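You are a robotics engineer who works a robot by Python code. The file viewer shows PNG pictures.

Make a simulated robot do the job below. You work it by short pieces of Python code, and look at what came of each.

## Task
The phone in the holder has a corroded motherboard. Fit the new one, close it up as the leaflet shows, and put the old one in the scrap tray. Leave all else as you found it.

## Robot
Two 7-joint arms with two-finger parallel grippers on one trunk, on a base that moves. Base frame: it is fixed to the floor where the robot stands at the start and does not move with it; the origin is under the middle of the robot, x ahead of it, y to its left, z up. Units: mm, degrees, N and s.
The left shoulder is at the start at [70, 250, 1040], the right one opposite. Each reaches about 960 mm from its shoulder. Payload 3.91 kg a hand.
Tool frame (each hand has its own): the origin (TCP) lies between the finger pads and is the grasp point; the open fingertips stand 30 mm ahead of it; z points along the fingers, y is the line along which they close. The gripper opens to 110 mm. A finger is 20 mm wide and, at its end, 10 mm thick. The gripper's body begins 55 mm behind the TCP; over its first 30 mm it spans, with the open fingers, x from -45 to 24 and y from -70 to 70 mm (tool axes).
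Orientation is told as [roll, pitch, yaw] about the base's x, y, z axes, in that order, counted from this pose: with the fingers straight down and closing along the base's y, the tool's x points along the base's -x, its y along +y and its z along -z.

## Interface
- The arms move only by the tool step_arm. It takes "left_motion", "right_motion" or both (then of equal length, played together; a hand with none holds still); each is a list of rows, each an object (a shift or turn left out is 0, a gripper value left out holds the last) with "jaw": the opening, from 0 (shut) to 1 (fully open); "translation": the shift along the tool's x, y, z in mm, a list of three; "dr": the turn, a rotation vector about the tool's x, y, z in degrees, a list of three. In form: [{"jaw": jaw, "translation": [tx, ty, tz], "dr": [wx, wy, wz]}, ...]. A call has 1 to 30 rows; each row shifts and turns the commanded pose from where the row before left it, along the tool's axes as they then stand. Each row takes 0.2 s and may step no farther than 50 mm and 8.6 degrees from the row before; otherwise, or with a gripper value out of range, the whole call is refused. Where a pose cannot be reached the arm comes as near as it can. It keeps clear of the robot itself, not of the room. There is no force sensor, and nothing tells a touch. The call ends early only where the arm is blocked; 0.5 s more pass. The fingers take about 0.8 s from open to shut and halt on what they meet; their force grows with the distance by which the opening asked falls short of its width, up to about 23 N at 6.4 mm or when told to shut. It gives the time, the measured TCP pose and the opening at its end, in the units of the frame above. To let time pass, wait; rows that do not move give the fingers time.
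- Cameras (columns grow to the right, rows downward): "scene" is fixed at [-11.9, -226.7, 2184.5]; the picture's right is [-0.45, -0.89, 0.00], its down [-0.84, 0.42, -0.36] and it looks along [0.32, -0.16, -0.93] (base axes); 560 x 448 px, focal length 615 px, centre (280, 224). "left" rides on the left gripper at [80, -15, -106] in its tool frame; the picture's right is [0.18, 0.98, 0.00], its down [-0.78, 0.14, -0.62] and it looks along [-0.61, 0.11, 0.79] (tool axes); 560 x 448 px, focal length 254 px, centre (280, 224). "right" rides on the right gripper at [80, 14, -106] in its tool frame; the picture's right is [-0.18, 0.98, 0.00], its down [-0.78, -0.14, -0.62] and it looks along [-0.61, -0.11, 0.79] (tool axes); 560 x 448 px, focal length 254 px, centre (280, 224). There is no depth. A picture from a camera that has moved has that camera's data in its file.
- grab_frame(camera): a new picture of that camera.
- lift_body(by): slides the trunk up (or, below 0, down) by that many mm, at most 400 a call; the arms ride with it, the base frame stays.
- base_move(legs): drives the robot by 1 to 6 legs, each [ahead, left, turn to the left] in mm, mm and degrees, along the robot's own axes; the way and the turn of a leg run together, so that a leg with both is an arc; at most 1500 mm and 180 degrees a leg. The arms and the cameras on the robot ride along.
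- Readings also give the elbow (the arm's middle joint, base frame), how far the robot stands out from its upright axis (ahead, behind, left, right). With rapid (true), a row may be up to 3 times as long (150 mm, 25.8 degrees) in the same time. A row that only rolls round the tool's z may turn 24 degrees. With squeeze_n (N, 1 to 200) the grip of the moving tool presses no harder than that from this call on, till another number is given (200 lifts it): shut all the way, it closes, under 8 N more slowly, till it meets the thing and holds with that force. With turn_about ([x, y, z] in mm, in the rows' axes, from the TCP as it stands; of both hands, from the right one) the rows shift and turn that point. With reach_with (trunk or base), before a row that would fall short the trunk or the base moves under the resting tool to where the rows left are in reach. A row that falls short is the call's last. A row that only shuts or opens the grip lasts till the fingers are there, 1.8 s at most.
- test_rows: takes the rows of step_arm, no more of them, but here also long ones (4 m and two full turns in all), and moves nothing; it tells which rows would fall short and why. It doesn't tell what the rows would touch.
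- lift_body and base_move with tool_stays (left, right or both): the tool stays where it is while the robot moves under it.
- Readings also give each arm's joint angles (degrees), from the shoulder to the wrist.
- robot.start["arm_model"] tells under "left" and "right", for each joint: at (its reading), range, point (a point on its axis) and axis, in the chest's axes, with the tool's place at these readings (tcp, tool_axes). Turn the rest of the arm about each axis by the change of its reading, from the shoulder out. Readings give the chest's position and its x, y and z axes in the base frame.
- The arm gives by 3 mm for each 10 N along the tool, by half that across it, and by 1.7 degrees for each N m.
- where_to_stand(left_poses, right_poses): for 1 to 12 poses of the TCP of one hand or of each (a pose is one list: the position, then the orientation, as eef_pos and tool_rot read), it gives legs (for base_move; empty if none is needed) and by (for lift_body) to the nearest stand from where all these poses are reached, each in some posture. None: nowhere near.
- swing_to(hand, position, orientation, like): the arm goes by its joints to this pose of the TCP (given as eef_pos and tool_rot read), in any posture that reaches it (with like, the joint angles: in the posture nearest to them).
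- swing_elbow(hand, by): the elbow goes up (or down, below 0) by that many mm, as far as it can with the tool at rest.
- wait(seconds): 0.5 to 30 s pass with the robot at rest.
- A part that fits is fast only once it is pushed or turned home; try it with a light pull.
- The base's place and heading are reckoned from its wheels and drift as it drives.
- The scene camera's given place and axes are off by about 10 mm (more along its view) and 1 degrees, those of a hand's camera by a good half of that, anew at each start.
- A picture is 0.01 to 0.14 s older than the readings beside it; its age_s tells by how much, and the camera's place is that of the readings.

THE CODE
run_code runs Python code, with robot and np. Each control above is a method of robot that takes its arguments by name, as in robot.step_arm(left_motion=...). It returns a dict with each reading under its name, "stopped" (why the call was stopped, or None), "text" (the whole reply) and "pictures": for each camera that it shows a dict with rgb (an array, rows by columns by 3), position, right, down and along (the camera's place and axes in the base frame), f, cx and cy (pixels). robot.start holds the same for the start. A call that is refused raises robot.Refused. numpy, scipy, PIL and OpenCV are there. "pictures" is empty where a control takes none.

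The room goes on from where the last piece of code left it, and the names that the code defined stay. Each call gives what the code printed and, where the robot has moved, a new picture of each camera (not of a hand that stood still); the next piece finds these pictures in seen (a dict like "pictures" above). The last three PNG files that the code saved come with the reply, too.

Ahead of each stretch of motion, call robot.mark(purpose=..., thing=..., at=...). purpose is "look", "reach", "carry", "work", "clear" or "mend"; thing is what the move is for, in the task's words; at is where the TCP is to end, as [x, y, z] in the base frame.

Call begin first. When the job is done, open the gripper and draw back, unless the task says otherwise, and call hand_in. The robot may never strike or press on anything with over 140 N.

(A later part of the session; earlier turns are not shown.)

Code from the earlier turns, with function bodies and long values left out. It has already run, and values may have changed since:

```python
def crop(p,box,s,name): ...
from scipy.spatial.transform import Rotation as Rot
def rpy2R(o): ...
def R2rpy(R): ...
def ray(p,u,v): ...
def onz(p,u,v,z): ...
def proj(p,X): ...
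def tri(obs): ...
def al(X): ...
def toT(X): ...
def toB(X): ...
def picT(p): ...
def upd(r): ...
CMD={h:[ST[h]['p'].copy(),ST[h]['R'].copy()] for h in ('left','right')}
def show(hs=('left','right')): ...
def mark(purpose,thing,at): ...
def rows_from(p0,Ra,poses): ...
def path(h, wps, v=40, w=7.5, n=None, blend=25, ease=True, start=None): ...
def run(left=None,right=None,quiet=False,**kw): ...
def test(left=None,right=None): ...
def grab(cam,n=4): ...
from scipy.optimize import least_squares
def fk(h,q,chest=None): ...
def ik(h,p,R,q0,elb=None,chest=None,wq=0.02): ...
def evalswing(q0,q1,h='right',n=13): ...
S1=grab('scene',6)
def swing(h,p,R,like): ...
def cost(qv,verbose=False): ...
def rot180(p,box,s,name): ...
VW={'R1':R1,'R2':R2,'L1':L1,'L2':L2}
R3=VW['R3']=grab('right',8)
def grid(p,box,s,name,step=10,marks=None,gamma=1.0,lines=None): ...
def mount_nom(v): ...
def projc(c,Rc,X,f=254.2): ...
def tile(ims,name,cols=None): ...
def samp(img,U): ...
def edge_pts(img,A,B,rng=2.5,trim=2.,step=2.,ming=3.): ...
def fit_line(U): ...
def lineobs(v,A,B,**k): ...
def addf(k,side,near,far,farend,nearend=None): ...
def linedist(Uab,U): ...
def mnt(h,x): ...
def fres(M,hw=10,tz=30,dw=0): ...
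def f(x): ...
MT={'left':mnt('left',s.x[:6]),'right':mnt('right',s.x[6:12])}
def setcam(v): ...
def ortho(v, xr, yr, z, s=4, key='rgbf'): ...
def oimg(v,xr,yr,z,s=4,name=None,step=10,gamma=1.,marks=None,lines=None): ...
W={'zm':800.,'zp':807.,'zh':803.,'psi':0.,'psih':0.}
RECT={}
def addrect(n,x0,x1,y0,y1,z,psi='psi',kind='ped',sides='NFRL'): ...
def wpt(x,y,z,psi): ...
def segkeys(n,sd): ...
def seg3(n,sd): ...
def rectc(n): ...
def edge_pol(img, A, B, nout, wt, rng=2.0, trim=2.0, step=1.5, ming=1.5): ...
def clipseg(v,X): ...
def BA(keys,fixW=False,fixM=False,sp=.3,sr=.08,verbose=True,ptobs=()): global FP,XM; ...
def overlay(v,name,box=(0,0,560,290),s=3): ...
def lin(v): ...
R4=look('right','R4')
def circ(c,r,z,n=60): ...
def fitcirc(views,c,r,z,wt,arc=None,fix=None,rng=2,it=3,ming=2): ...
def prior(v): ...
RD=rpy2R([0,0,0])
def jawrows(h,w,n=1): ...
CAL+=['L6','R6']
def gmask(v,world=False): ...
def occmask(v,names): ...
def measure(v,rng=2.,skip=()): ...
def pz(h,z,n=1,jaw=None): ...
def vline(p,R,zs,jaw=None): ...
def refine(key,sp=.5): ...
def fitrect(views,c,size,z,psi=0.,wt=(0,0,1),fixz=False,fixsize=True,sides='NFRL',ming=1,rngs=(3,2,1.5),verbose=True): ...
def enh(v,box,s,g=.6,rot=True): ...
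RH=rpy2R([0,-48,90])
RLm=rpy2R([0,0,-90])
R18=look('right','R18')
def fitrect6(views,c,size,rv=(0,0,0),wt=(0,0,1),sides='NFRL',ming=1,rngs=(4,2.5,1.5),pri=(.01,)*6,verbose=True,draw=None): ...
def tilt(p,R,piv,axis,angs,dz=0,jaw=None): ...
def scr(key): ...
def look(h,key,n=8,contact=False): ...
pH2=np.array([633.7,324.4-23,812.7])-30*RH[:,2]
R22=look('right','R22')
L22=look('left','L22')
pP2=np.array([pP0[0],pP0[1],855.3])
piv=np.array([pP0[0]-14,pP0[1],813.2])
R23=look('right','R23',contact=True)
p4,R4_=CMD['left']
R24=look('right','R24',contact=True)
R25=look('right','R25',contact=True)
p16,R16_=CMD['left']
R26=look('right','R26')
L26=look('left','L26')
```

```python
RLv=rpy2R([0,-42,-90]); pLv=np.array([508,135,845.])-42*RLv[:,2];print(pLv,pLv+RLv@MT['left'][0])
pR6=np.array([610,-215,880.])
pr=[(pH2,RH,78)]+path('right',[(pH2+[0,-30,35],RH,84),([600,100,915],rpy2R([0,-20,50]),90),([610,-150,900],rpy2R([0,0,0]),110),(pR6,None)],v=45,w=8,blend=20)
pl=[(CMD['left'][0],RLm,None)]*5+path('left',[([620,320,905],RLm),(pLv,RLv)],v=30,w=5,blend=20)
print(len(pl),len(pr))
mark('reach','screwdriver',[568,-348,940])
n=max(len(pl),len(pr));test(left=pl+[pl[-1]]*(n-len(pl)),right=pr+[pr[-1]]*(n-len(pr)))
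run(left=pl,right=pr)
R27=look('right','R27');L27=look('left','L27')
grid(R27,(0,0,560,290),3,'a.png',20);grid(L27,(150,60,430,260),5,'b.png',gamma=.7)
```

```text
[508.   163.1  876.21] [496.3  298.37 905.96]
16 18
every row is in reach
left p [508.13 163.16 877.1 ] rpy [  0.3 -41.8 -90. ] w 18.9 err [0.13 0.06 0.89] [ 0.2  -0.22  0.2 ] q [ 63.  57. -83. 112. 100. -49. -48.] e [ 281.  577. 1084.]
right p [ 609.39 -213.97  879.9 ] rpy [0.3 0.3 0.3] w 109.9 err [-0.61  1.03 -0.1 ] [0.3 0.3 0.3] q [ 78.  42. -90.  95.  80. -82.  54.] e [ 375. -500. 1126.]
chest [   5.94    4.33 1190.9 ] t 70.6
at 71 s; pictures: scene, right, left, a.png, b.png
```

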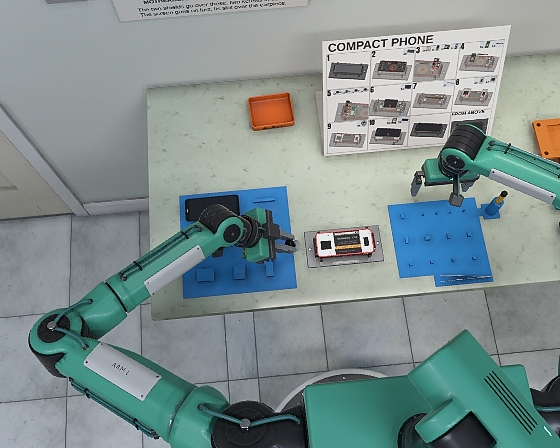

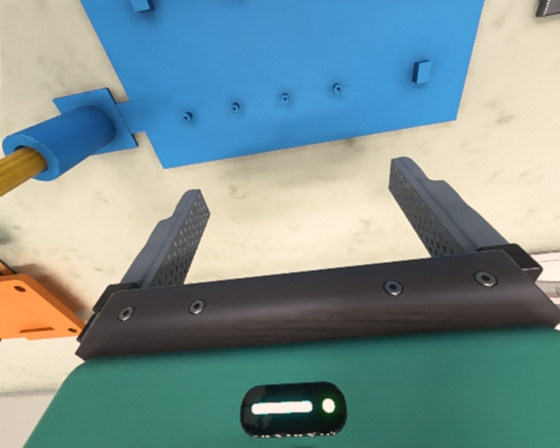

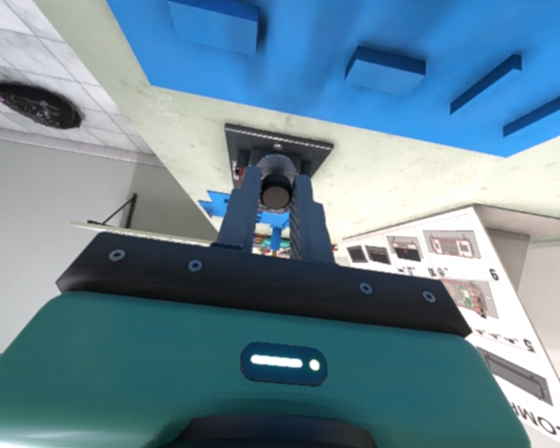

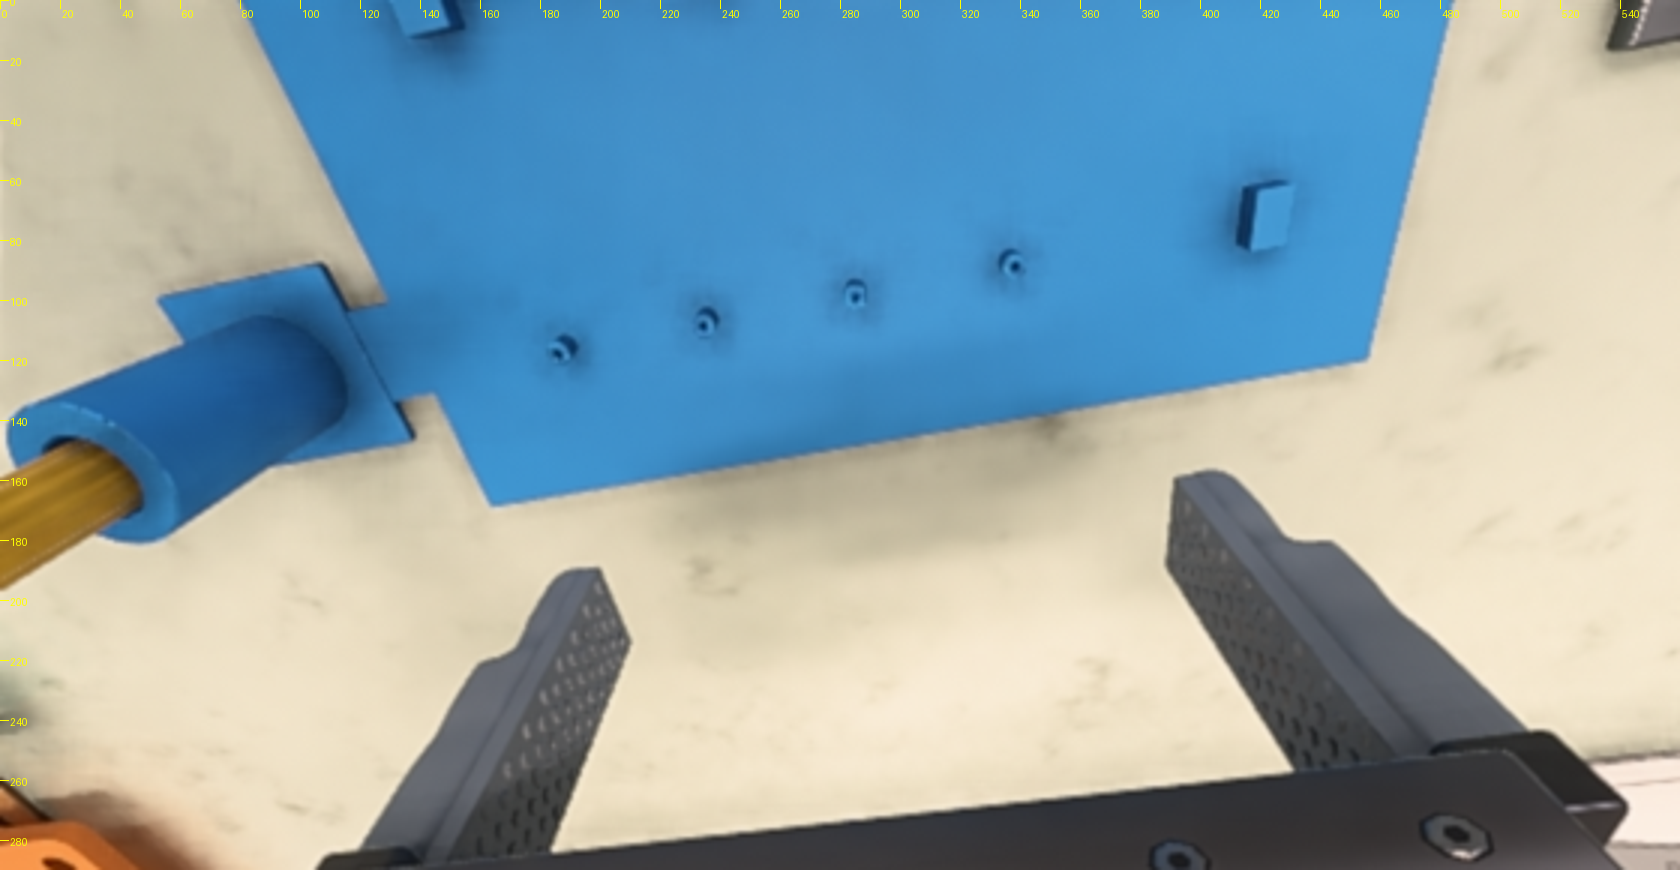

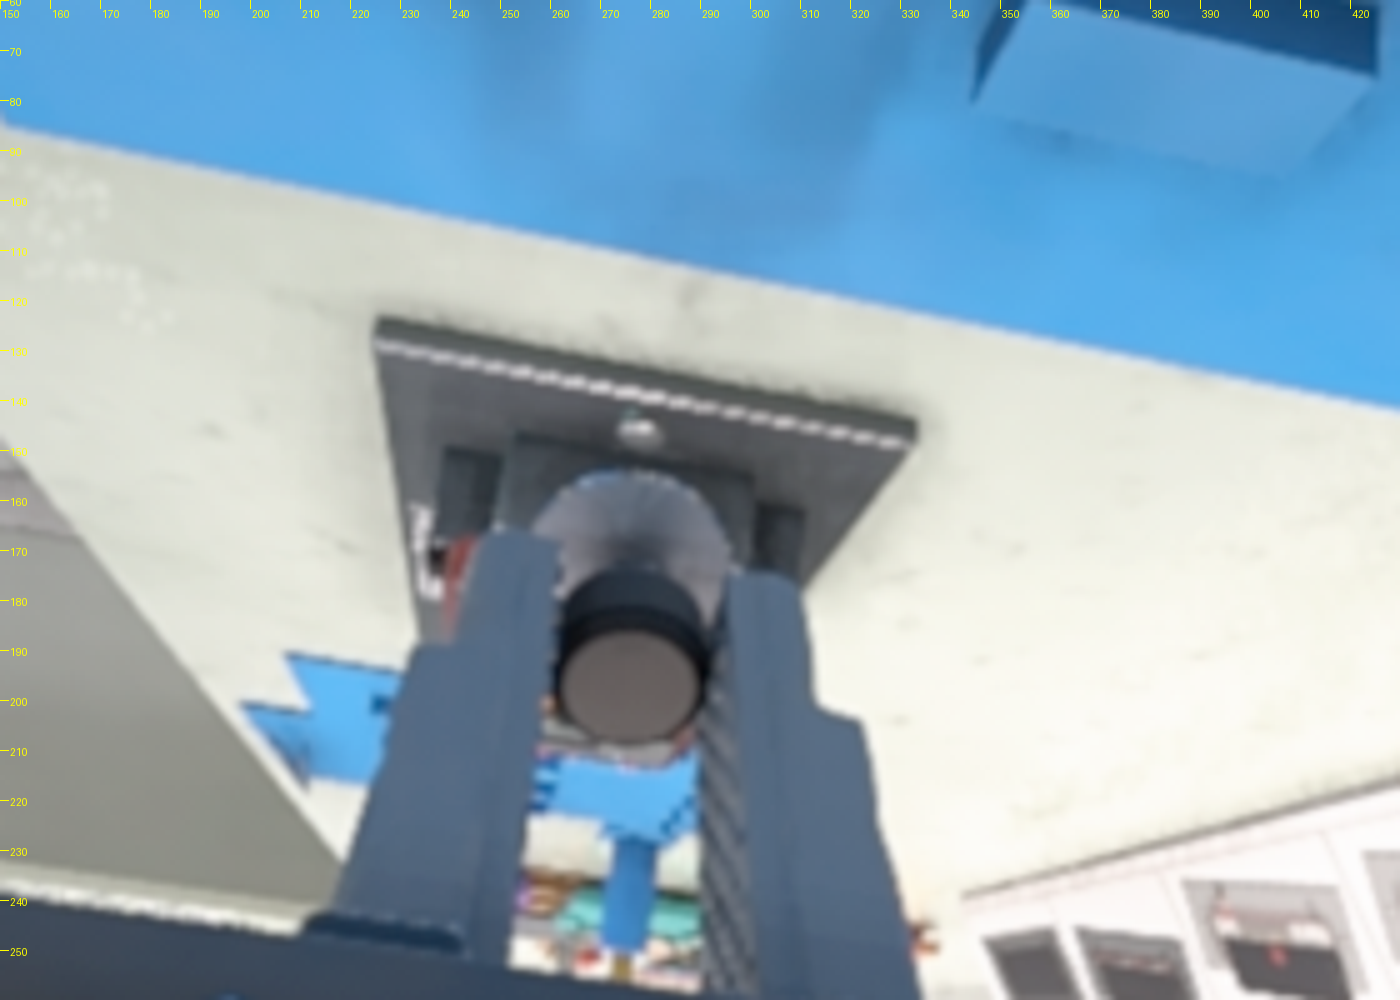

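```python
for k in ('L18','L26'): VW[k]['skip']=('Phou',);VW[k]['held']=[[[x,y,z] for x in(-72,72) for y in(-36,36) for z in (41,60)]]
VW['L27']['held']=[[[x,y,41] for x in(-16,16) for y in(-16,16)]]
VW['L26']['cp']=(L26['Hc'][0]+L26['tp'])/2;prior(L26)
CAL+=['R18','L18','R27','L27']
for rg_ in (2.5,1.5):
    for k in CAL: measure(VW[k],rg_)
    BA(CAL,verbose=rg_==1.5,sp=.45)
print({k:round(x,1) for k,x in W.items() if k[:2] in('Pa','ma')})
oimg(R27,(555,585),(-300,-165),W['zp'],12,'a.png',step=5)
print(tri([(R27,338,88.5),(R3,109.3,194.5),(R4,110.5,8.5)]))
print(tri([(R27,186.5,117),(R3,15.5,209.3)]))
grid(R27,(0,80,150,210),8,'b.png')
```

```text
mount [ 0.9   3.41 -6.64  0.49 -0.64 -0.67 -1.85 -6.35  1.14  0.83 -0.11 -0.08] [-0.17  1.65] 
 sd [0.21 0.15 0.31 0.04 0.04 0.05 0.18 0.16 0.31 0.05 0.05 0.05 0.1  0.21]
{'zm': (802.34, np.float64(0.3)), 'zp': (810.58, np.float64(0.26)), 'zh': (804.59, np.float64(0.39)), 'psi': (0.04, np.float64(0.04)), 'psih': (0.03, np.float64(0.05)), 'zs': (834.44, np.float64(0.28)), 'psis': (0.05, np.float64(0.06))}
L2 26 rms 0.35 [ 0.39  0.82  0.53  0.04 -0.09  0.01]
L3 22 rms 0.31 [-0.21 -0.27  0.32 -0.   -0.    0.04]
R3 26 rms 0.36 [ 0.15  0.01  0.21  0.06 -0.05 -0.03]
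L4 17 rms 0.35 [ 0.07 -0.48 -0.45  0.03  0.02  0.02]
R4 20 rms 0.58 [ 0.65  0.22 -0.15  0.04  0.04 -0.03]
L5 14 rms 0.33 [-0.13 -0.19  0.12  0.02 -0.03 -0.02]
L6 29 rms 0.44 [-0.74 -0.46 -0.1  -0.03 -0.03 -0.01]
R6 19 rms 0.53 [ 0.31 -0.15 -0.65  0.01  0.05 -0.04]
R18 20 rms 0.32 [-0.26  0.9  -0.86  0.02  0.06  0.06]
L18 12 rms 0.29 [-0.    0.19  0.29  0.02 -0.    0.  ]
R27 8 rms 0.29 [-0.01 -0.25  0.02 -0.01  0.02 -0.01]
L27 18 rms 0.59 [-0.21 -0.34  0.72  0.08  0.02 -0.07]
{'matL.x0': 418.8, 'matL.x1': 678.2, 'matL.y0': 139.7, 'matL.y1': 404.0, 'matR.x0': 421.0, 'matR.x1': 603.4, 'matR.y0': -315.4, 'matR.y1': -100.5, 'Paer.x0': 596.4, 'Paer.x1': 600.5, 'Paer.y0': 181.5, 'Paer.y1': 212.0, 'Pa.x0': 563.2, 'Pa.x1': 573.7, 'Pa.y0': -133.7, 'Pa.y1': -126.9}
(array([ 568.35, -180.35,  810.06]), [0.03, 0.08, 0.11])
(array([ 568.14, -279.1 ,  809.78]), [0.05, 0.05])
at 71 s; pictures: a.png, b.png
```

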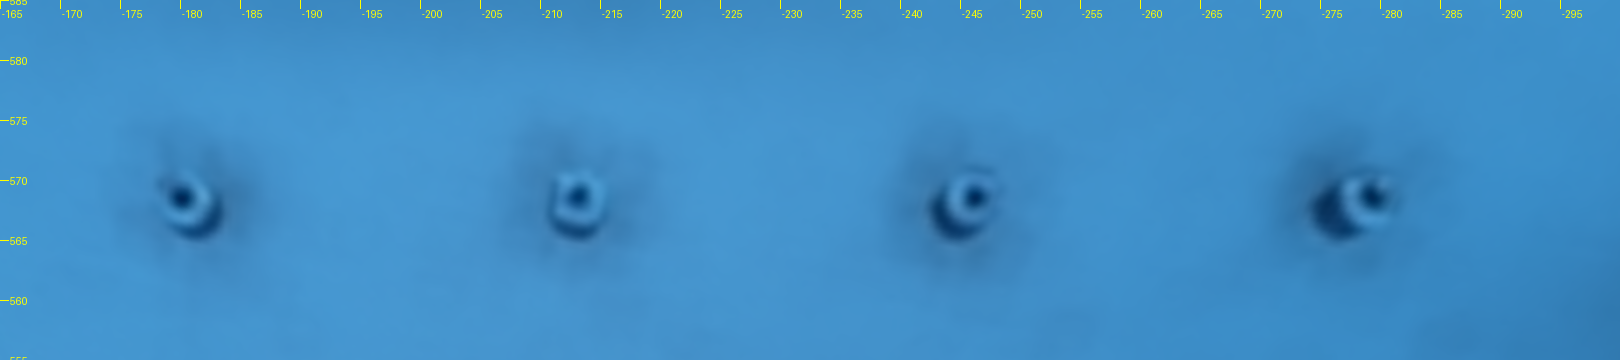

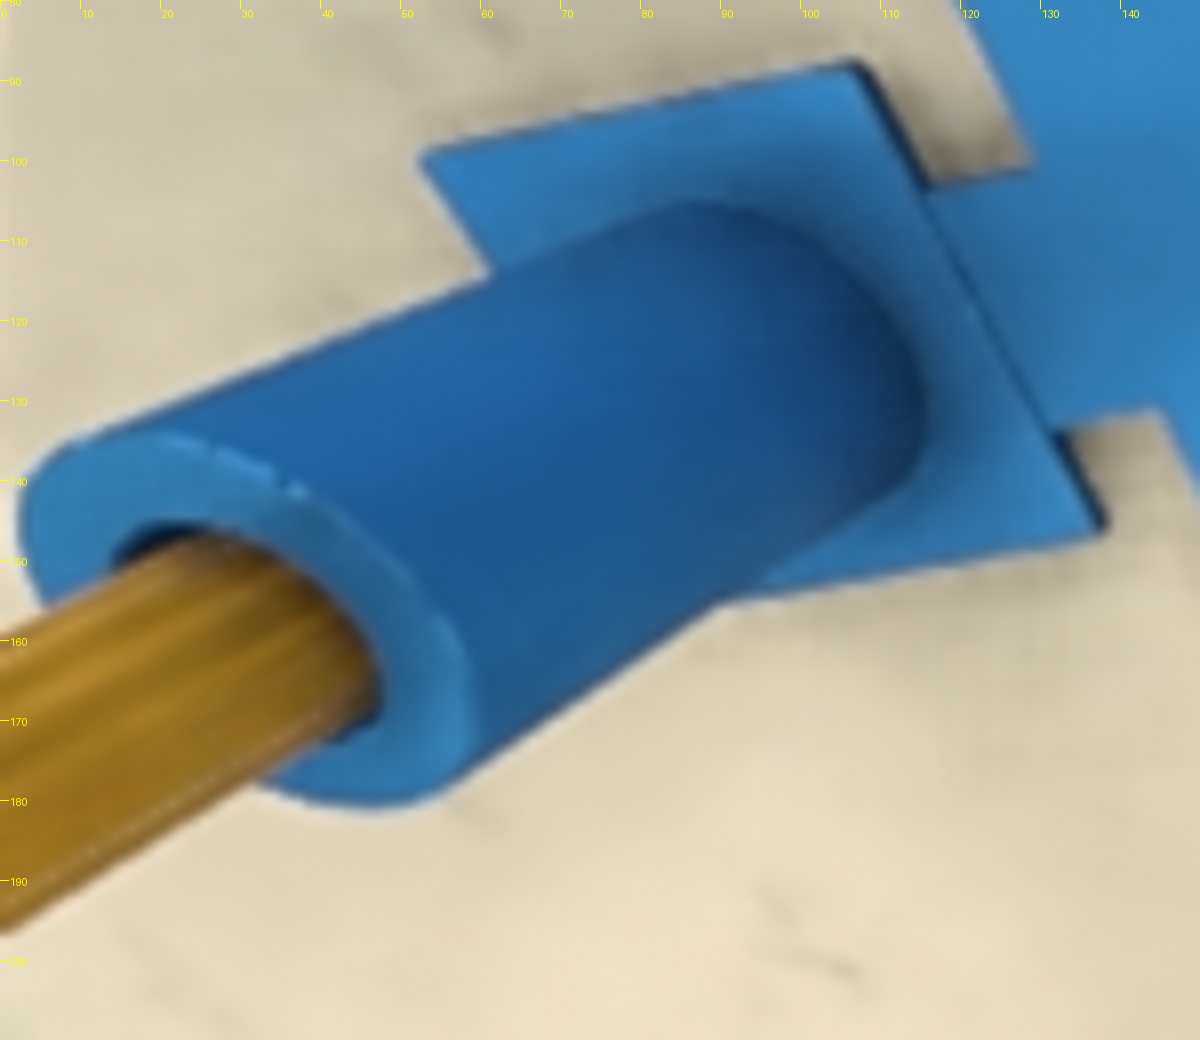

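```python
c=[onz(R27,u,v,803.5) for u,v in ((52.3,99.3),(106.3,88),(137,147.3))];print(c,(c[0]+c[2])/2)
dc=(c[0]+c[2])/2
def zat(v,u,w,xy):
    o,d=ray(v,u,w);t=((np.array(xy)-o[:2])@d[:2])/(d[:2]@d[:2]);return o+t*d
print(zat(R27,30,157,dc[:2]))
# scene camera re-registered on known bench points
pts=[((152+0,319),None)]
Xs=np.array([[W['matL.x0'],W['matL.y1'],W['zm']],[W['matL.x1'],W['matL.y1'],W['zm']],[W['matL.x1'],W['matL.y0'],W['zm']],[W['matL.x0'],W['matL.y0'],W['zm']],[W['matR.x1'],W['matR.y1'],W['zm']],[W['matR.x1'],W['matR.y0'],W['zm']]])
Us=np.array([[60,553],[42,93],[524,50],[571,508],[981,135],[1371,100]])/4.5+[170,175]
def scam(x):
    q=dict(S1);Q=Rot.from_rotvec(x[3:],degrees=True).as_matrix();q['position']=S1['position']+x[:3]
    for k in ('right','down','along'): q[k]=Q@S1[k]
    return q
s_=least_squares(lambda x:np.r_[(proj(scam(x),Xs)-Us).ravel()/.3,x/[10,10,15,1,1,1]],np.zeros(6));print(s_.x,s_.fun[:12]*.3)
SC=scam(s_.x);SX=s_.x.copy()
print(zat(SC,170+1503/4.5,175+85/4.5,dc[:2]),zat(SC,170+1478/4.5,175+120/4.5,dc[:2]))
for n_,uv in (('tw tip far',(1216,451)),('tw tip near',(1219,479)),('tw hinge',(1448,458))): print(n_,onz(SC,170+uv[0]/4.5,175+uv[1]/4.5,808))
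for uv in ((248.5,97),(289,93),(294,125),(252,130)): print(onz(SC,*uv,822))
```

```text
[array([ 543.7, -364.8,  803.5]), array([ 543.81, -325.5 ,  803.5 ]), array([ 583.36, -326.19,  803.5 ])] [ 563.53 -345.49  803.5 ]
[ 562.37 -345.74  861.52]
[-8.74 -2.29  8.47  0.68  0.32  0.17] [-0.01  0.37  0.09 -0.22 -0.02 -0.2   0.2  -0.18 -0.43  0.16  0.17  0.07]
[ 564.84 -344.28  906.01] [ 563.65 -345.38  862.68]
tw tip far [ 415.42 -193.93  808.  ]
tw tip near [ 400.56 -192.75  808.  ]
tw hinge [ 400.42 -311.87  808.  ]
[928.07 213.88 822.  ]
[929.63 108.85 822.  ]
[835.02 105.37 822.  ]
[831.17 212.22 822.  ]
at 71 s; pictures: none, as the robot has not moved
```

```python
pD=np.array([563.5,-345.5,948.])
# left: view the phone beside the fingers
def viewpose(h,cam,rpy):
    R=rpy2R(rpy);return np.array(cam,float)-R@MT[h][0],R
def predict(h,p,R,X):
    c,Rc=MT[h];return projc(p+R@c,R@Rc,X)
SCR=np.array([[529.6,55.8,832],[486.7,56,832],[523.7,-40.7,832],[486.2,-37.3,832]])
for cam,rp in (([530,265,905],[0,-45,-68]),([520,260,905],[0,-48,-65]),([540,250,915],[0,-45,-65])):
    p,R=viewpose('left',cam,rp);print(p,p+42*R[:,2],predict('left',p,R,SCR).round(0).tolist())
```

```text
[591.75 143.11 882.25] [602.88 115.58 852.55] [[158.0, 139.0], [89.0, 117.0], [146.0, 167.0], [104.0, 155.0]]
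[588.47 140.6  889.41] [601.66 112.31 861.3 ] [[158.0, 121.0], [85.0, 96.0], [142.0, 149.0], [97.0, 136.0]]
[608.05 131.51 892.25] [620.6  104.6  862.55] [[130.0, 106.0], [45.0, 75.0], [120.0, 145.0], [71.0, 130.0]]
at 71 s; pictures: none, as the robot has not moved
```

```python
def boxes(h,w,held=None):
    cy=-15 if h=='left' else 14
    B=[((-10,10),(w/2,w/2+10),(6,30)),((-10,10),(-w/2-10,-w/2),(6,30)),((-10,10),(w/2,w/2+21),(-55,6)),((-10,10),(-w/2-21,-w/2),(-55,6)),
       ((-45,25),(-72,72),(-85,-55)),((-50,35),(-74,74),(-125,-85)),((-52,52),(-52,52),(-245,-125)),((64,102),(cy-19,cy+19),(-132,-92)),((30,80),(cy-12,cy+12),(-150,-115))]
    return np.array(B+(held or []),float)
def boxpts(B,step=8):
    P=[]
    for b in B:
        g=[np.linspace(lo,hi,max(int((hi-lo)/step)+2,2)) for lo,hi in b];G=np.stack(np.meshgrid(*g,indexing='ij'),-1).reshape(-1,3)
        P.append(G[((G==b[:,0])|(G==b[:,1])).any(1)])
    return np.vstack(P)
def sdf(B,P):
    c=B.mean(2);hf=(B[:,:,1]-B[:,:,0])/2;d=np.abs(P[:,None]-c)-hf
    return (np.linalg.norm(np.maximum(d,0),axis=2)+np.minimum(d.max(2),0))
CUPB=[((-14,14),(-14,14),(13,42))]
def gap(pl,Rl,wl,pr,Rr,wr,hl=None,hr=None,verbose=False):
    Bl=boxes('left',wl,hl);Br=boxes('right',wr,hr);P=boxpts(Bl)@Rl.T+pl;D=sdf(Br,(P-pr)@Rr);i,j=np.unravel_index(D.argmin(),D.shape)
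    if verbose: print('gap',D.min().round(1),'at',P[i].round(0),'right box',j)
    return D.min()
pLv,RLv=viewpose('left',[520,272,897],[0,-50,-66]);print(pLv,predict('left',pLv,RLv,SCR).round(0).tolist())
for S_ in SCR: print(min(gap(pLv,RLv,19,S_+[0,0,90],rpy2R([0,0,a]),12,CUPB) for a in range(0,360,15)))
pr=path('right',[([600,-250,945],None,60),(pD,RD,40)],v=35,blend=25)
pl=path('left',[(pLv,RLv)],n=len(pr))
test(left=pl,right=pr)
mark('reach','screwdriver',pD)
run(left=pl,right=pr)
R28=look('right','R28');L28=look('left','L28');refine('R28');refine('L28')
grid(R28,(240,100,360,230),8,'b.png',gamma=.7);grid(L28,(40,50,240,200),7,'a.png',gamma=.7)
```

```text
[586.56 151.   886.2 ] [[161.0, 128.0], [92.0, 106.0], [146.0, 151.0], [104.0, 139.0]]
12.707018009780464
12.30061699267493
89.97384879587233
89.50615329900921
every row is in reach
left p [586.49 150.64 885.7 ] rpy [  0.3 -50.2 -66.4] w 18.9 err [-0.07 -0.37 -0.5 ] [-0.11 -0.26 -0.17] q [ 62.  54. -83. 107.  88. -32. -24.] e [ 292.  567. 1082.]
right p [ 561.89 -346.45  947.4 ] rpy [0.3 0.2 0.2] w 39.7 err [-1.61 -0.95 -0.6 ] [0.3 0.2 0.2] q [ 81.  61. -87. 105.  85. -86.  44.] e [ 278. -585. 1165.]
chest [   6.41    3.65 1195.5 ] t 73.0
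R28 10 rms 0.37 [-0.09  0.14  0.08  0.02  0.    0.01]
L28 10 rms 0.64 [-0.32  0.69  0.59  0.02 -0.03  0.03]
at 73 s; pictures: scene, right, left, b.png, a.png
```

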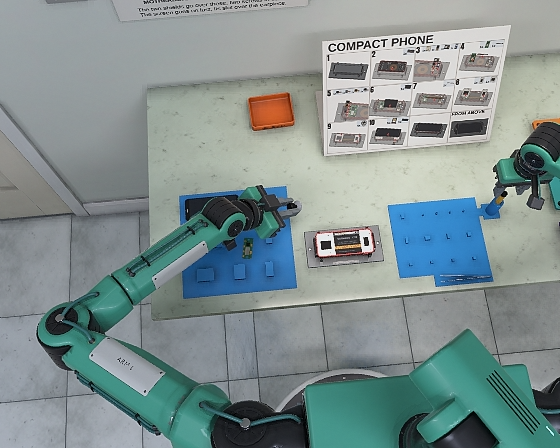

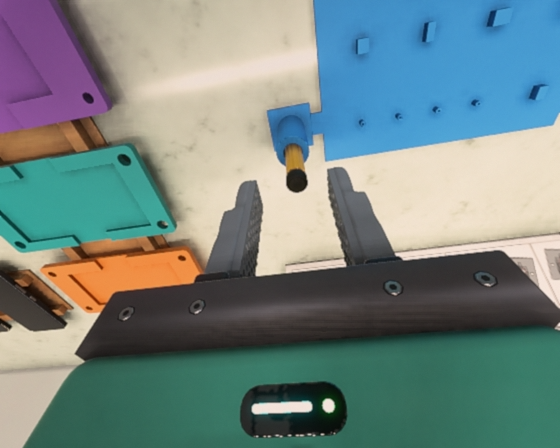

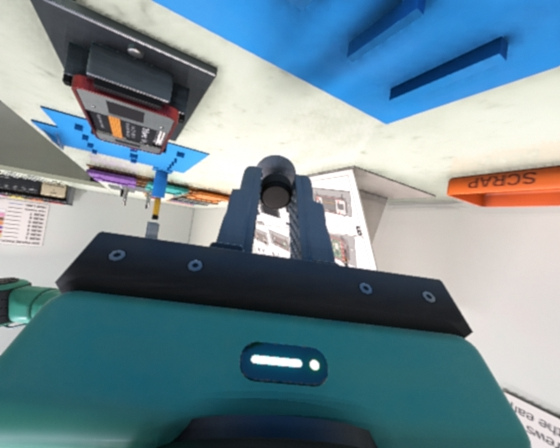

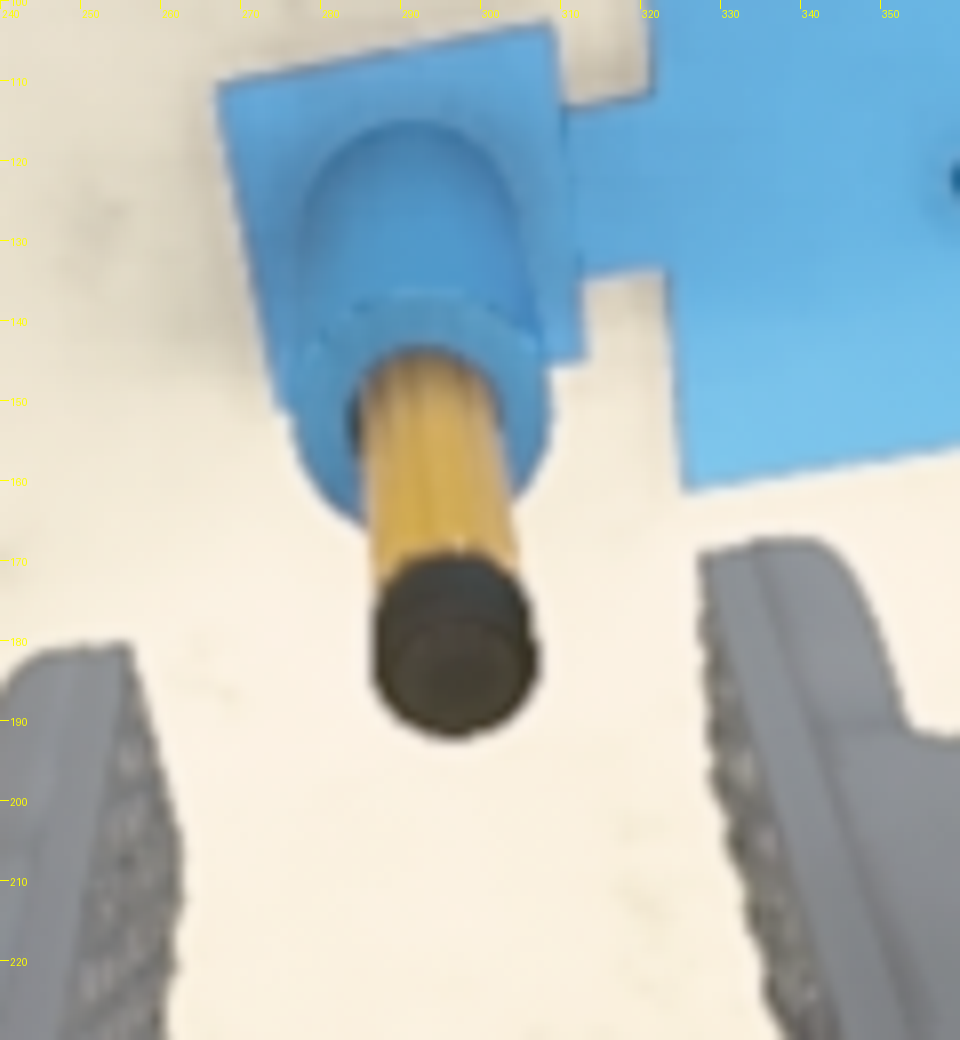

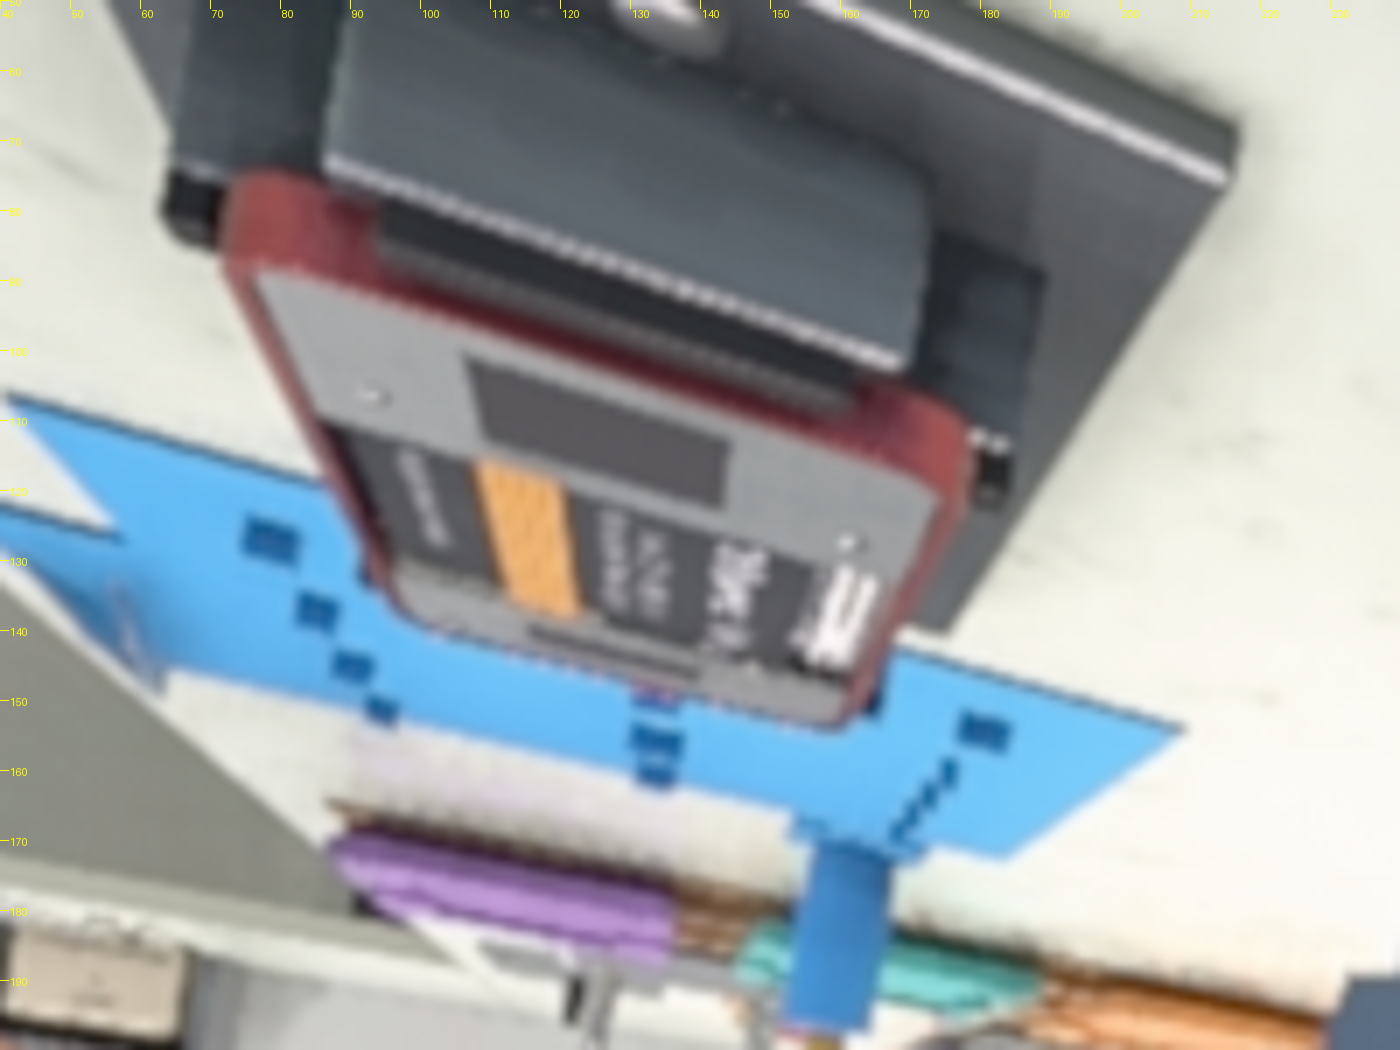

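```python
def sil(v,A,B,**k):
    U,g=edge_pts(v['rgbf'],A,B,trim=0,step=1,**k);o=fit_line(U);return o[0]
def planeN(v,U):
    n=np.cross(ray(v,*U[0])[1],ray(v,*U[1])[1]);return n/np.linalg.norm(n)
ob=[(R28,sil(R28,(285,151),(286.3,171))),(R28,sil(R28,(301.8,149),(304.3,169))),(R27,sil(R27,(1,158.5),(13,152.5))),(R27,sil(R27,(2,195.5),(30,178.5)))]
def f(x):
    e=[]
    for v,U in ob:
        n=planeN(v,U)
        for u in U:
            o,d=ray(v,*u);a=np.array([x[2],x[3],1.]);m=np.cross(d,a);e.append(abs((np.array([x[0],x[1],880])-o)@m)/np.linalg.norm(m)-x[4])
    return np.r_[e,x[2:4]*3]
s_=least_squares(f,[563.5,-345,0,0,7]);print(s_.x,s_.x[2:4]*57.3,s_.fun);DA=s_.x
print('cap far',fitcirc([R28],(564,-345),7,906,[-.3,-.4,-.3],arc=(0.,1),fix={0:DA[0]+26*DA[2]},rng=3))
print('cap near',fitcirc([R28],(564,-345),7,898,[-.6,-.4,0],arc=(-1,-.5),fix={0:DA[0]+18*DA[2],2:6.8},rng=3))
print('tube',fitcirc([R28,R27],(563.5,-345.5),13,862,[-1,0,0],arc=(0,1),rng=3,ming=15))
print(R28['H'][0],Rot.from_matrix(R28['H'][1]@CMD['right'][1].T).as_rotvec(degrees=True))
for k in ('R18','R27','R28'): v=VW[k];print(k,v['H'][0]-v['cp'],Rot.from_matrix(v['H'][1]@v['cR'].T).as_rotvec(degrees=True))
print(tri([(L28,160.7,128),(R18,*proj(R18,SCR[0]))]),tri([(L28,92.7,106),(R18,*proj(R18,SCR[1]))]))
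```

```text
[ 563.82 -344.31   -0.      0.01    6.38] [-0.22  0.83] [ 0.01  0.15  0.13  0.05 -0.22  0.04 -0.02 -0.13 -0.01  0.04]
cap far (array([ 563.72, -343.9 ,    6.59,  910.72]), np.float64(0.043851579157625054), 36)
cap near (array([ 563.75, -344.1 ,    6.8 ,  904.11]), np.float64(0.08217636510344505), 24)
tube (array([ 563.42, -345.12,   12.64,  862.21]), np.float64(0.06963556237802034), 48)
[ 562.65 -346.16  947.92] [0.21 0.12 0.11]
R18 [-0.67  0.68 -0.48] [0.02 0.08 0.08]
R27 [-0.16 -0.07  0.32] [0.21 0.16 0.16]
R28 [-0.85 -0.66 -0.08] [0.21 0.12 0.11]
(array([529.51,  55.75, 832.17]), [0.02, 0.02]) (array([486.88,  56.11, 831.52]), [0.12, 0.12])
at 73 s; pictures: none, as the robot has not moved
```

```python
Gr=Rot.from_rotvec([.2,.13,.12],degrees=True).as_matrix();CMD['right'][1]=Gr@CMD['right'][1]
pDg=np.array([564.3,-343.8,895.5])
mark('reach','screwdriver',pDg)
run(right=path('right',[(pDg,RD,24)],v=18))
R29=look('right','R29');refine('R29');print(R29['H'][0])
grid(R29,(240,130,360,280),7,'b.png',gamma=.7)
```

```text
right p [ 563.56 -344.95  893.9 ] rpy [0.2 0.  0.1] w 24.1 err [-0.74 -1.15 -1.6 ] [0.2 0.  0.1] q [ 77.  60. -88. 104.  81. -82.  44.] e [ 283. -582. 1142.]
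chest [   5.21    4.26 1188.9 ] t 74.3
R29 2 rms 0.04 [-0.05  0.06  0.02  0.    0.    0.01]
[ 563.95 -344.35  894.83]
at 74 s; pictures: scene, right, b.png
```

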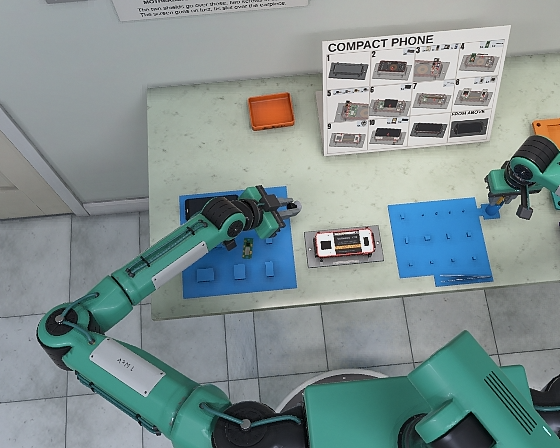

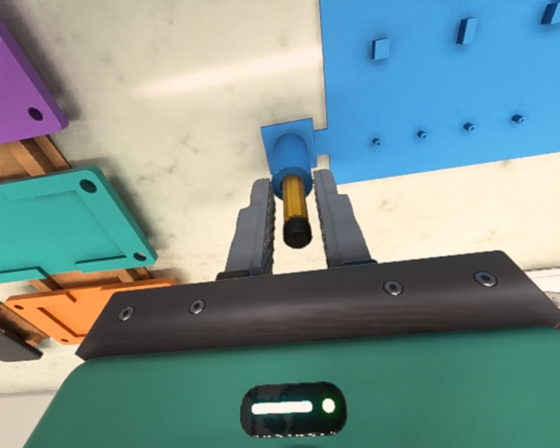

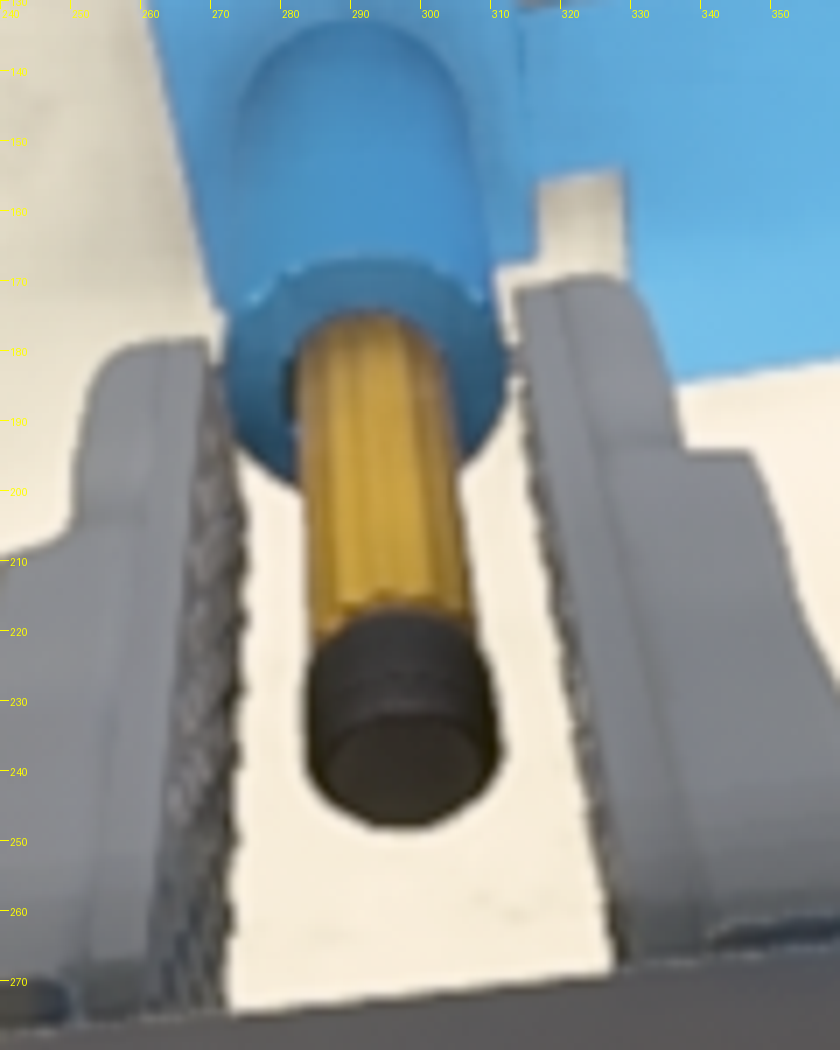

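```python
run(right=[(pDg,RD,0)])
R30=look('right','R30')
pA=np.array([529.6,55.8,832+91+10.]);RA=rpy2R([0,0,-72])
pr=path('right',[(pDg+[0,0,70],RD),(pDg+[-5,40,78],RD),([530,30,950],RA),(pA,RA)],v=38,blend=8)
test(right=pr);print(min(gap(pLv,RLv,19,p,R,13,CUPB) for p,R,_ in pr))
mark('reach','screw of the left shield, with the screwdriver',pA)
run(right=pr)
R31=look('right','R31');L31=look('left','L31');refine('R31');refine('L31');print(R31['H'][0])
grid(R31,(240,100,340,200),9,'b.png',gamma=.8);grid(L31,(110,100,210,200),9,'a.png',gamma=.8)
```

```text
right p [ 563.62 -344.82  893.8 ] rpy [-0.4  0.   0. ] w 12.9 err [-0.68 -1.02 -1.7 ] [-0.4  0.   0. ] q [ 77.  60. -89. 104.  81. -82.  44.] e [ 282. -585. 1140.]
chest [   5.31    4.3  1188.8 ] t 74.8
every row is in reach
32.47519001987563
right p [528.94  56.18 929.9 ] rpy [  0.1   0.1 -72.1] w 12.8 err [-0.66  0.38 -3.1 ] [ 0.13 -0.06 -0.1 ] q [ 79.  12. -87.  96.  79. -91. 155.] e [ 458. -312. 1119.]
chest [   7.49    6.43 1190.4 ] t 78.7
R31 3 rms 1.36 [-0.08  0.   -0.7   0.02 -0.04 -0.  ]
L31 12 rms 0.73 [-0.29  0.71  0.27 -0.01 -0.01  0.05]
[529.62  55.75 931.1 ]
at 79 s; pictures: scene, right, b.png, a.png
```

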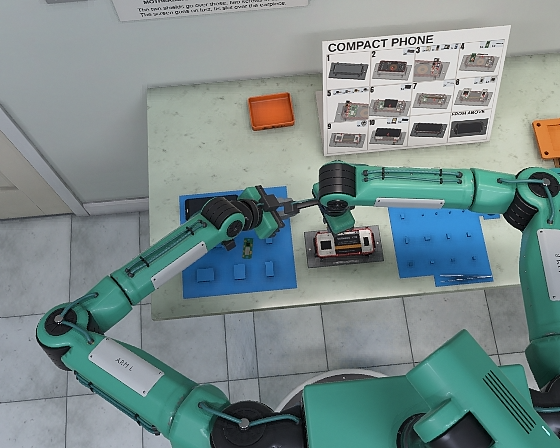

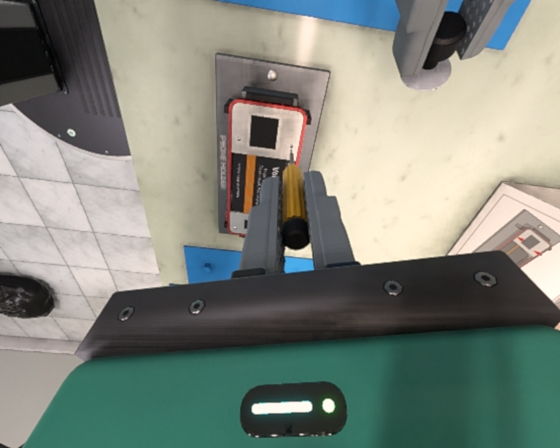

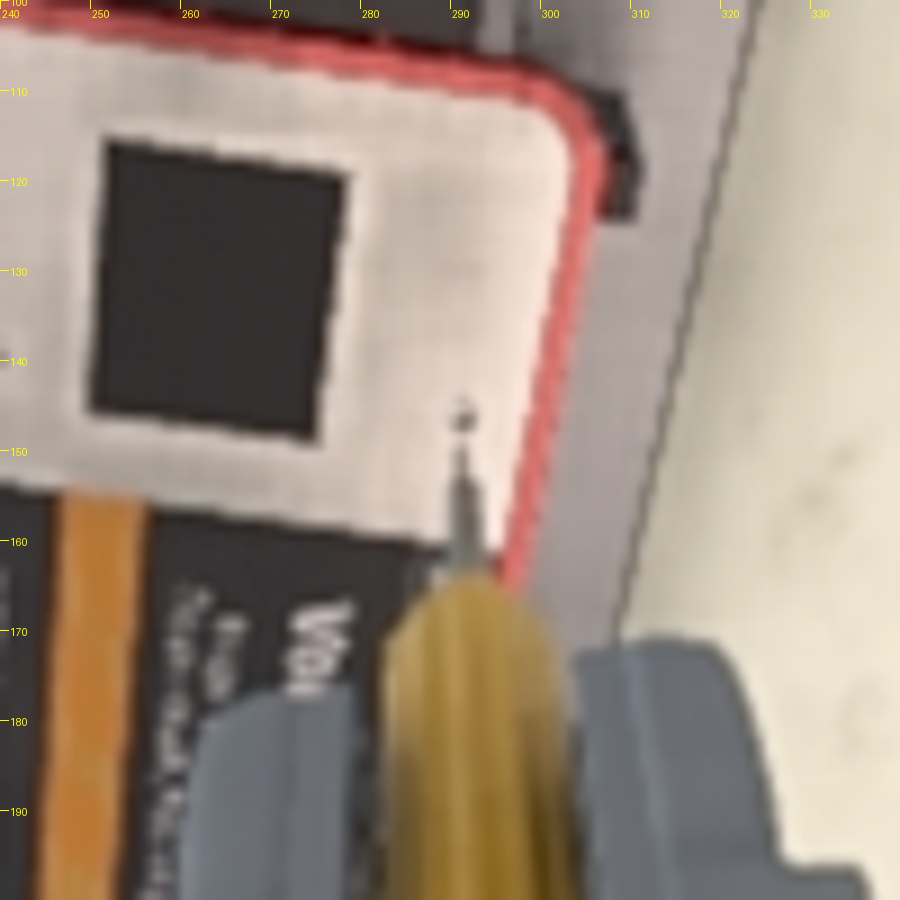

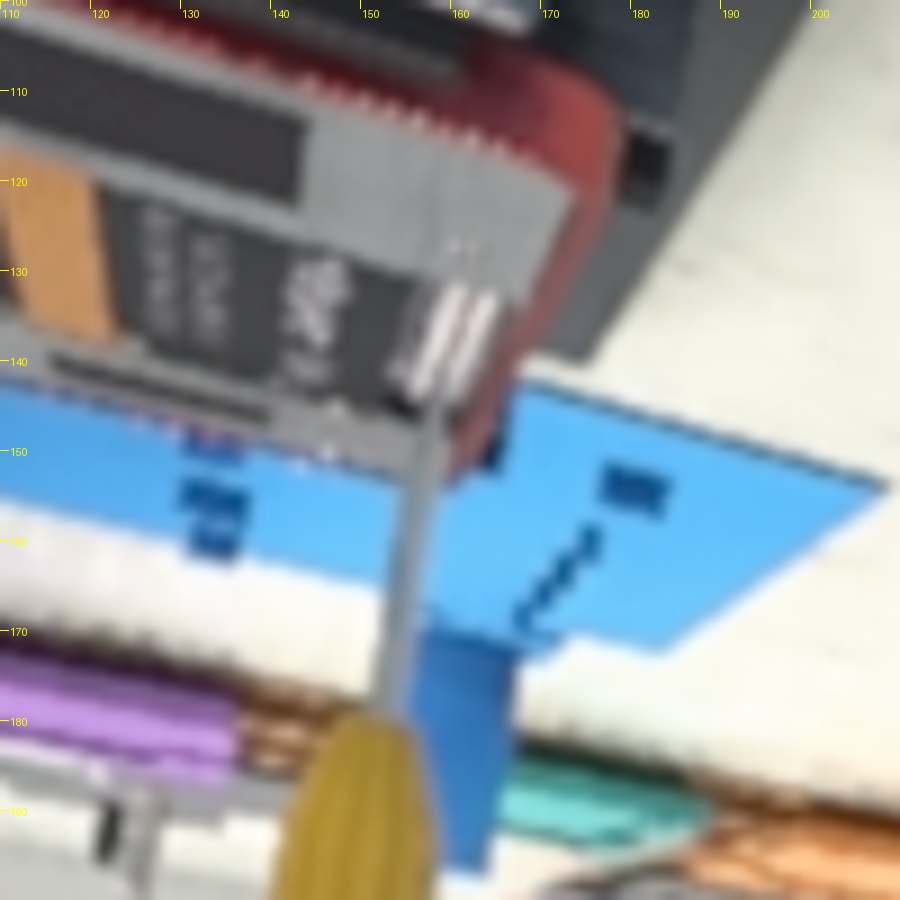

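```python
W['zsh']=831.8;W['zr']=831.3
addrect('pad1',495.6,516.9,51.2,75.3,'zsh','psis',kind='phone');RECT['pad1'].update(wt=[-.3,-.4,-.3],ming=8,only=['R18','L28','L31','R31'])
addrect('pad2',495.5,516.7,-36.5,-25.3,'zsh','psis',kind='phone');RECT['pad2'].update(wt=[-.3,-.4,-.3],ming=8,only=RECT['pad1']['only'])
addrect('sh1',484,533,43.5,80,'zsh','psis',kind='phone',sides='R');RECT['sh1'].update(wt=[0,.3,.7],ming=8,only=RECT['pad1']['only'])
addrect('rib',493.6,501.5,-15,41,'zr','psis',kind='phone',sides='NF');RECT['rib'].update(wt=[1,0,0],ming=8,only=RECT['pad1']['only'])
PHV=RECT['pad1']['only']
DRV=[[[x,y,z] for x in(-7,7) for y in(-7,7) for z in(-15,62)],[[x,y,z] for x in(-1.5,1.5) for y in(-1.5,1.5) for z in(60,90)]]
CUPH=[[[x,y,z] for x in(-14,14) for y in(-14,14) for z in(15,42)]]
R31['held']=DRV;L31['held']=L28['held']=CUPH
W['psis2']=0.
for n_ in ('pad1','pad2','sh1','rib'): RECT[n_]['psi']='psis2'
CAL+=['R28','L28','R31']
for rg_ in (2.5,1.5):
    for k in CAL: measure(VW[k],rg_)
    BA(CAL,verbose=False,sp=.5)
BA(CAL,sp=.5)
print({k:round(x,2) for k,x in W.items() if k[:3] in('pad','sh1','rib')})
overlay(R31,'a.png',(180,30,360,280),4);overlay(L28,'b.png',(20,20,240,180),6)
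```

```text
mount [ 0.94  3.41 -6.77  0.48 -0.65 -0.65 -1.81 -6.35  1.07  0.82 -0.1  -0.06] [-0.15  1.72] 
 sd [0.19 0.14 0.29 0.04 0.04 0.04 0.18 0.14 0.28 0.04 0.05 0.05 0.1  0.19]
{'zm': (802.5, np.float64(0.28)), 'zp': (810.67, np.float64(0.25)), 'zh': (804.52, np.float64(0.33)), 'psi': (0.03, np.float64(0.04)), 'psih': (0.03, np.float64(0.04)), 'zs': (834.53, np.float64(0.27)), 'psis': (0.04, np.float64(0.05)), 'zsh': (831.42, np.float64(0.27)), 'zr': (830.41, np.float64(0.35)), 'psis2': (-0.02, np.float64(0.09))}
L2 26 rms 0.34 [ 0.42  0.78  0.54  0.03 -0.08  0.02]
L3 22 rms 0.31 [-0.18 -0.31  0.33 -0.01  0.    0.04]
R3 26 rms 0.37 [ 0.22 -0.14  0.29  0.06 -0.06 -0.02]
L4 17 rms 0.36 [ 0.1  -0.51 -0.47  0.03  0.02  0.02]
R4 20 rms 0.58 [ 0.66  0.16 -0.07  0.06  0.03 -0.03]
L5 14 rms 0.3 [-0.09 -0.21  0.11  0.02 -0.03 -0.02]
L6 29 rms 0.43 [-0.74 -0.59 -0.12 -0.04 -0.02 -0.  ]
R6 19 rms 0.53 [ 0.31 -0.22 -0.57  0.02  0.04 -0.04]
R18 31 rms 0.36 [-0.15  0.77 -0.79  0.01  0.08  0.06]
L18 12 rms 0.31 [0.06 0.14 0.26 0.02 0.01 0.01]
R27 8 rms 0.34 [ 0.07 -0.38 -0.07 -0.03  0.02 -0.02]
L27 17 rms 0.56 [-0.26 -0.46  0.77  0.1   0.03 -0.06]
R28 10 rms 0.35 [-0.05  0.03  0.05  0.01 -0.    0.  ]
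L28 19 rms 0.59 [-0.36  0.24  0.56  0.   -0.08 -0.01]
R31 10 rms 0.8 [ 0.01  0.68 -0.8   0.04 -0.03 -0.02]
{'pad1.x0': 495.8, 'pad1.x1': 517.38, 'pad1.y0': 50.95, 'pad1.y1': 75.51, 'pad2.x0': 495.68, 'pad2.x1': 517.23, 'pad2.y0': -36.94, 'pad2.y1': -25.46, 'sh1.x0': 484.0, 'sh1.x1': 533.0, 'sh1.y0': 43.53, 'sh1.y1': 80.0, 'rib.x0': 494.35, 'rib.x1': 501.79, 'rib.y0': -15.0, 'rib.y1': 41.0}
at 79 s; pictures: a.png, b.png
```

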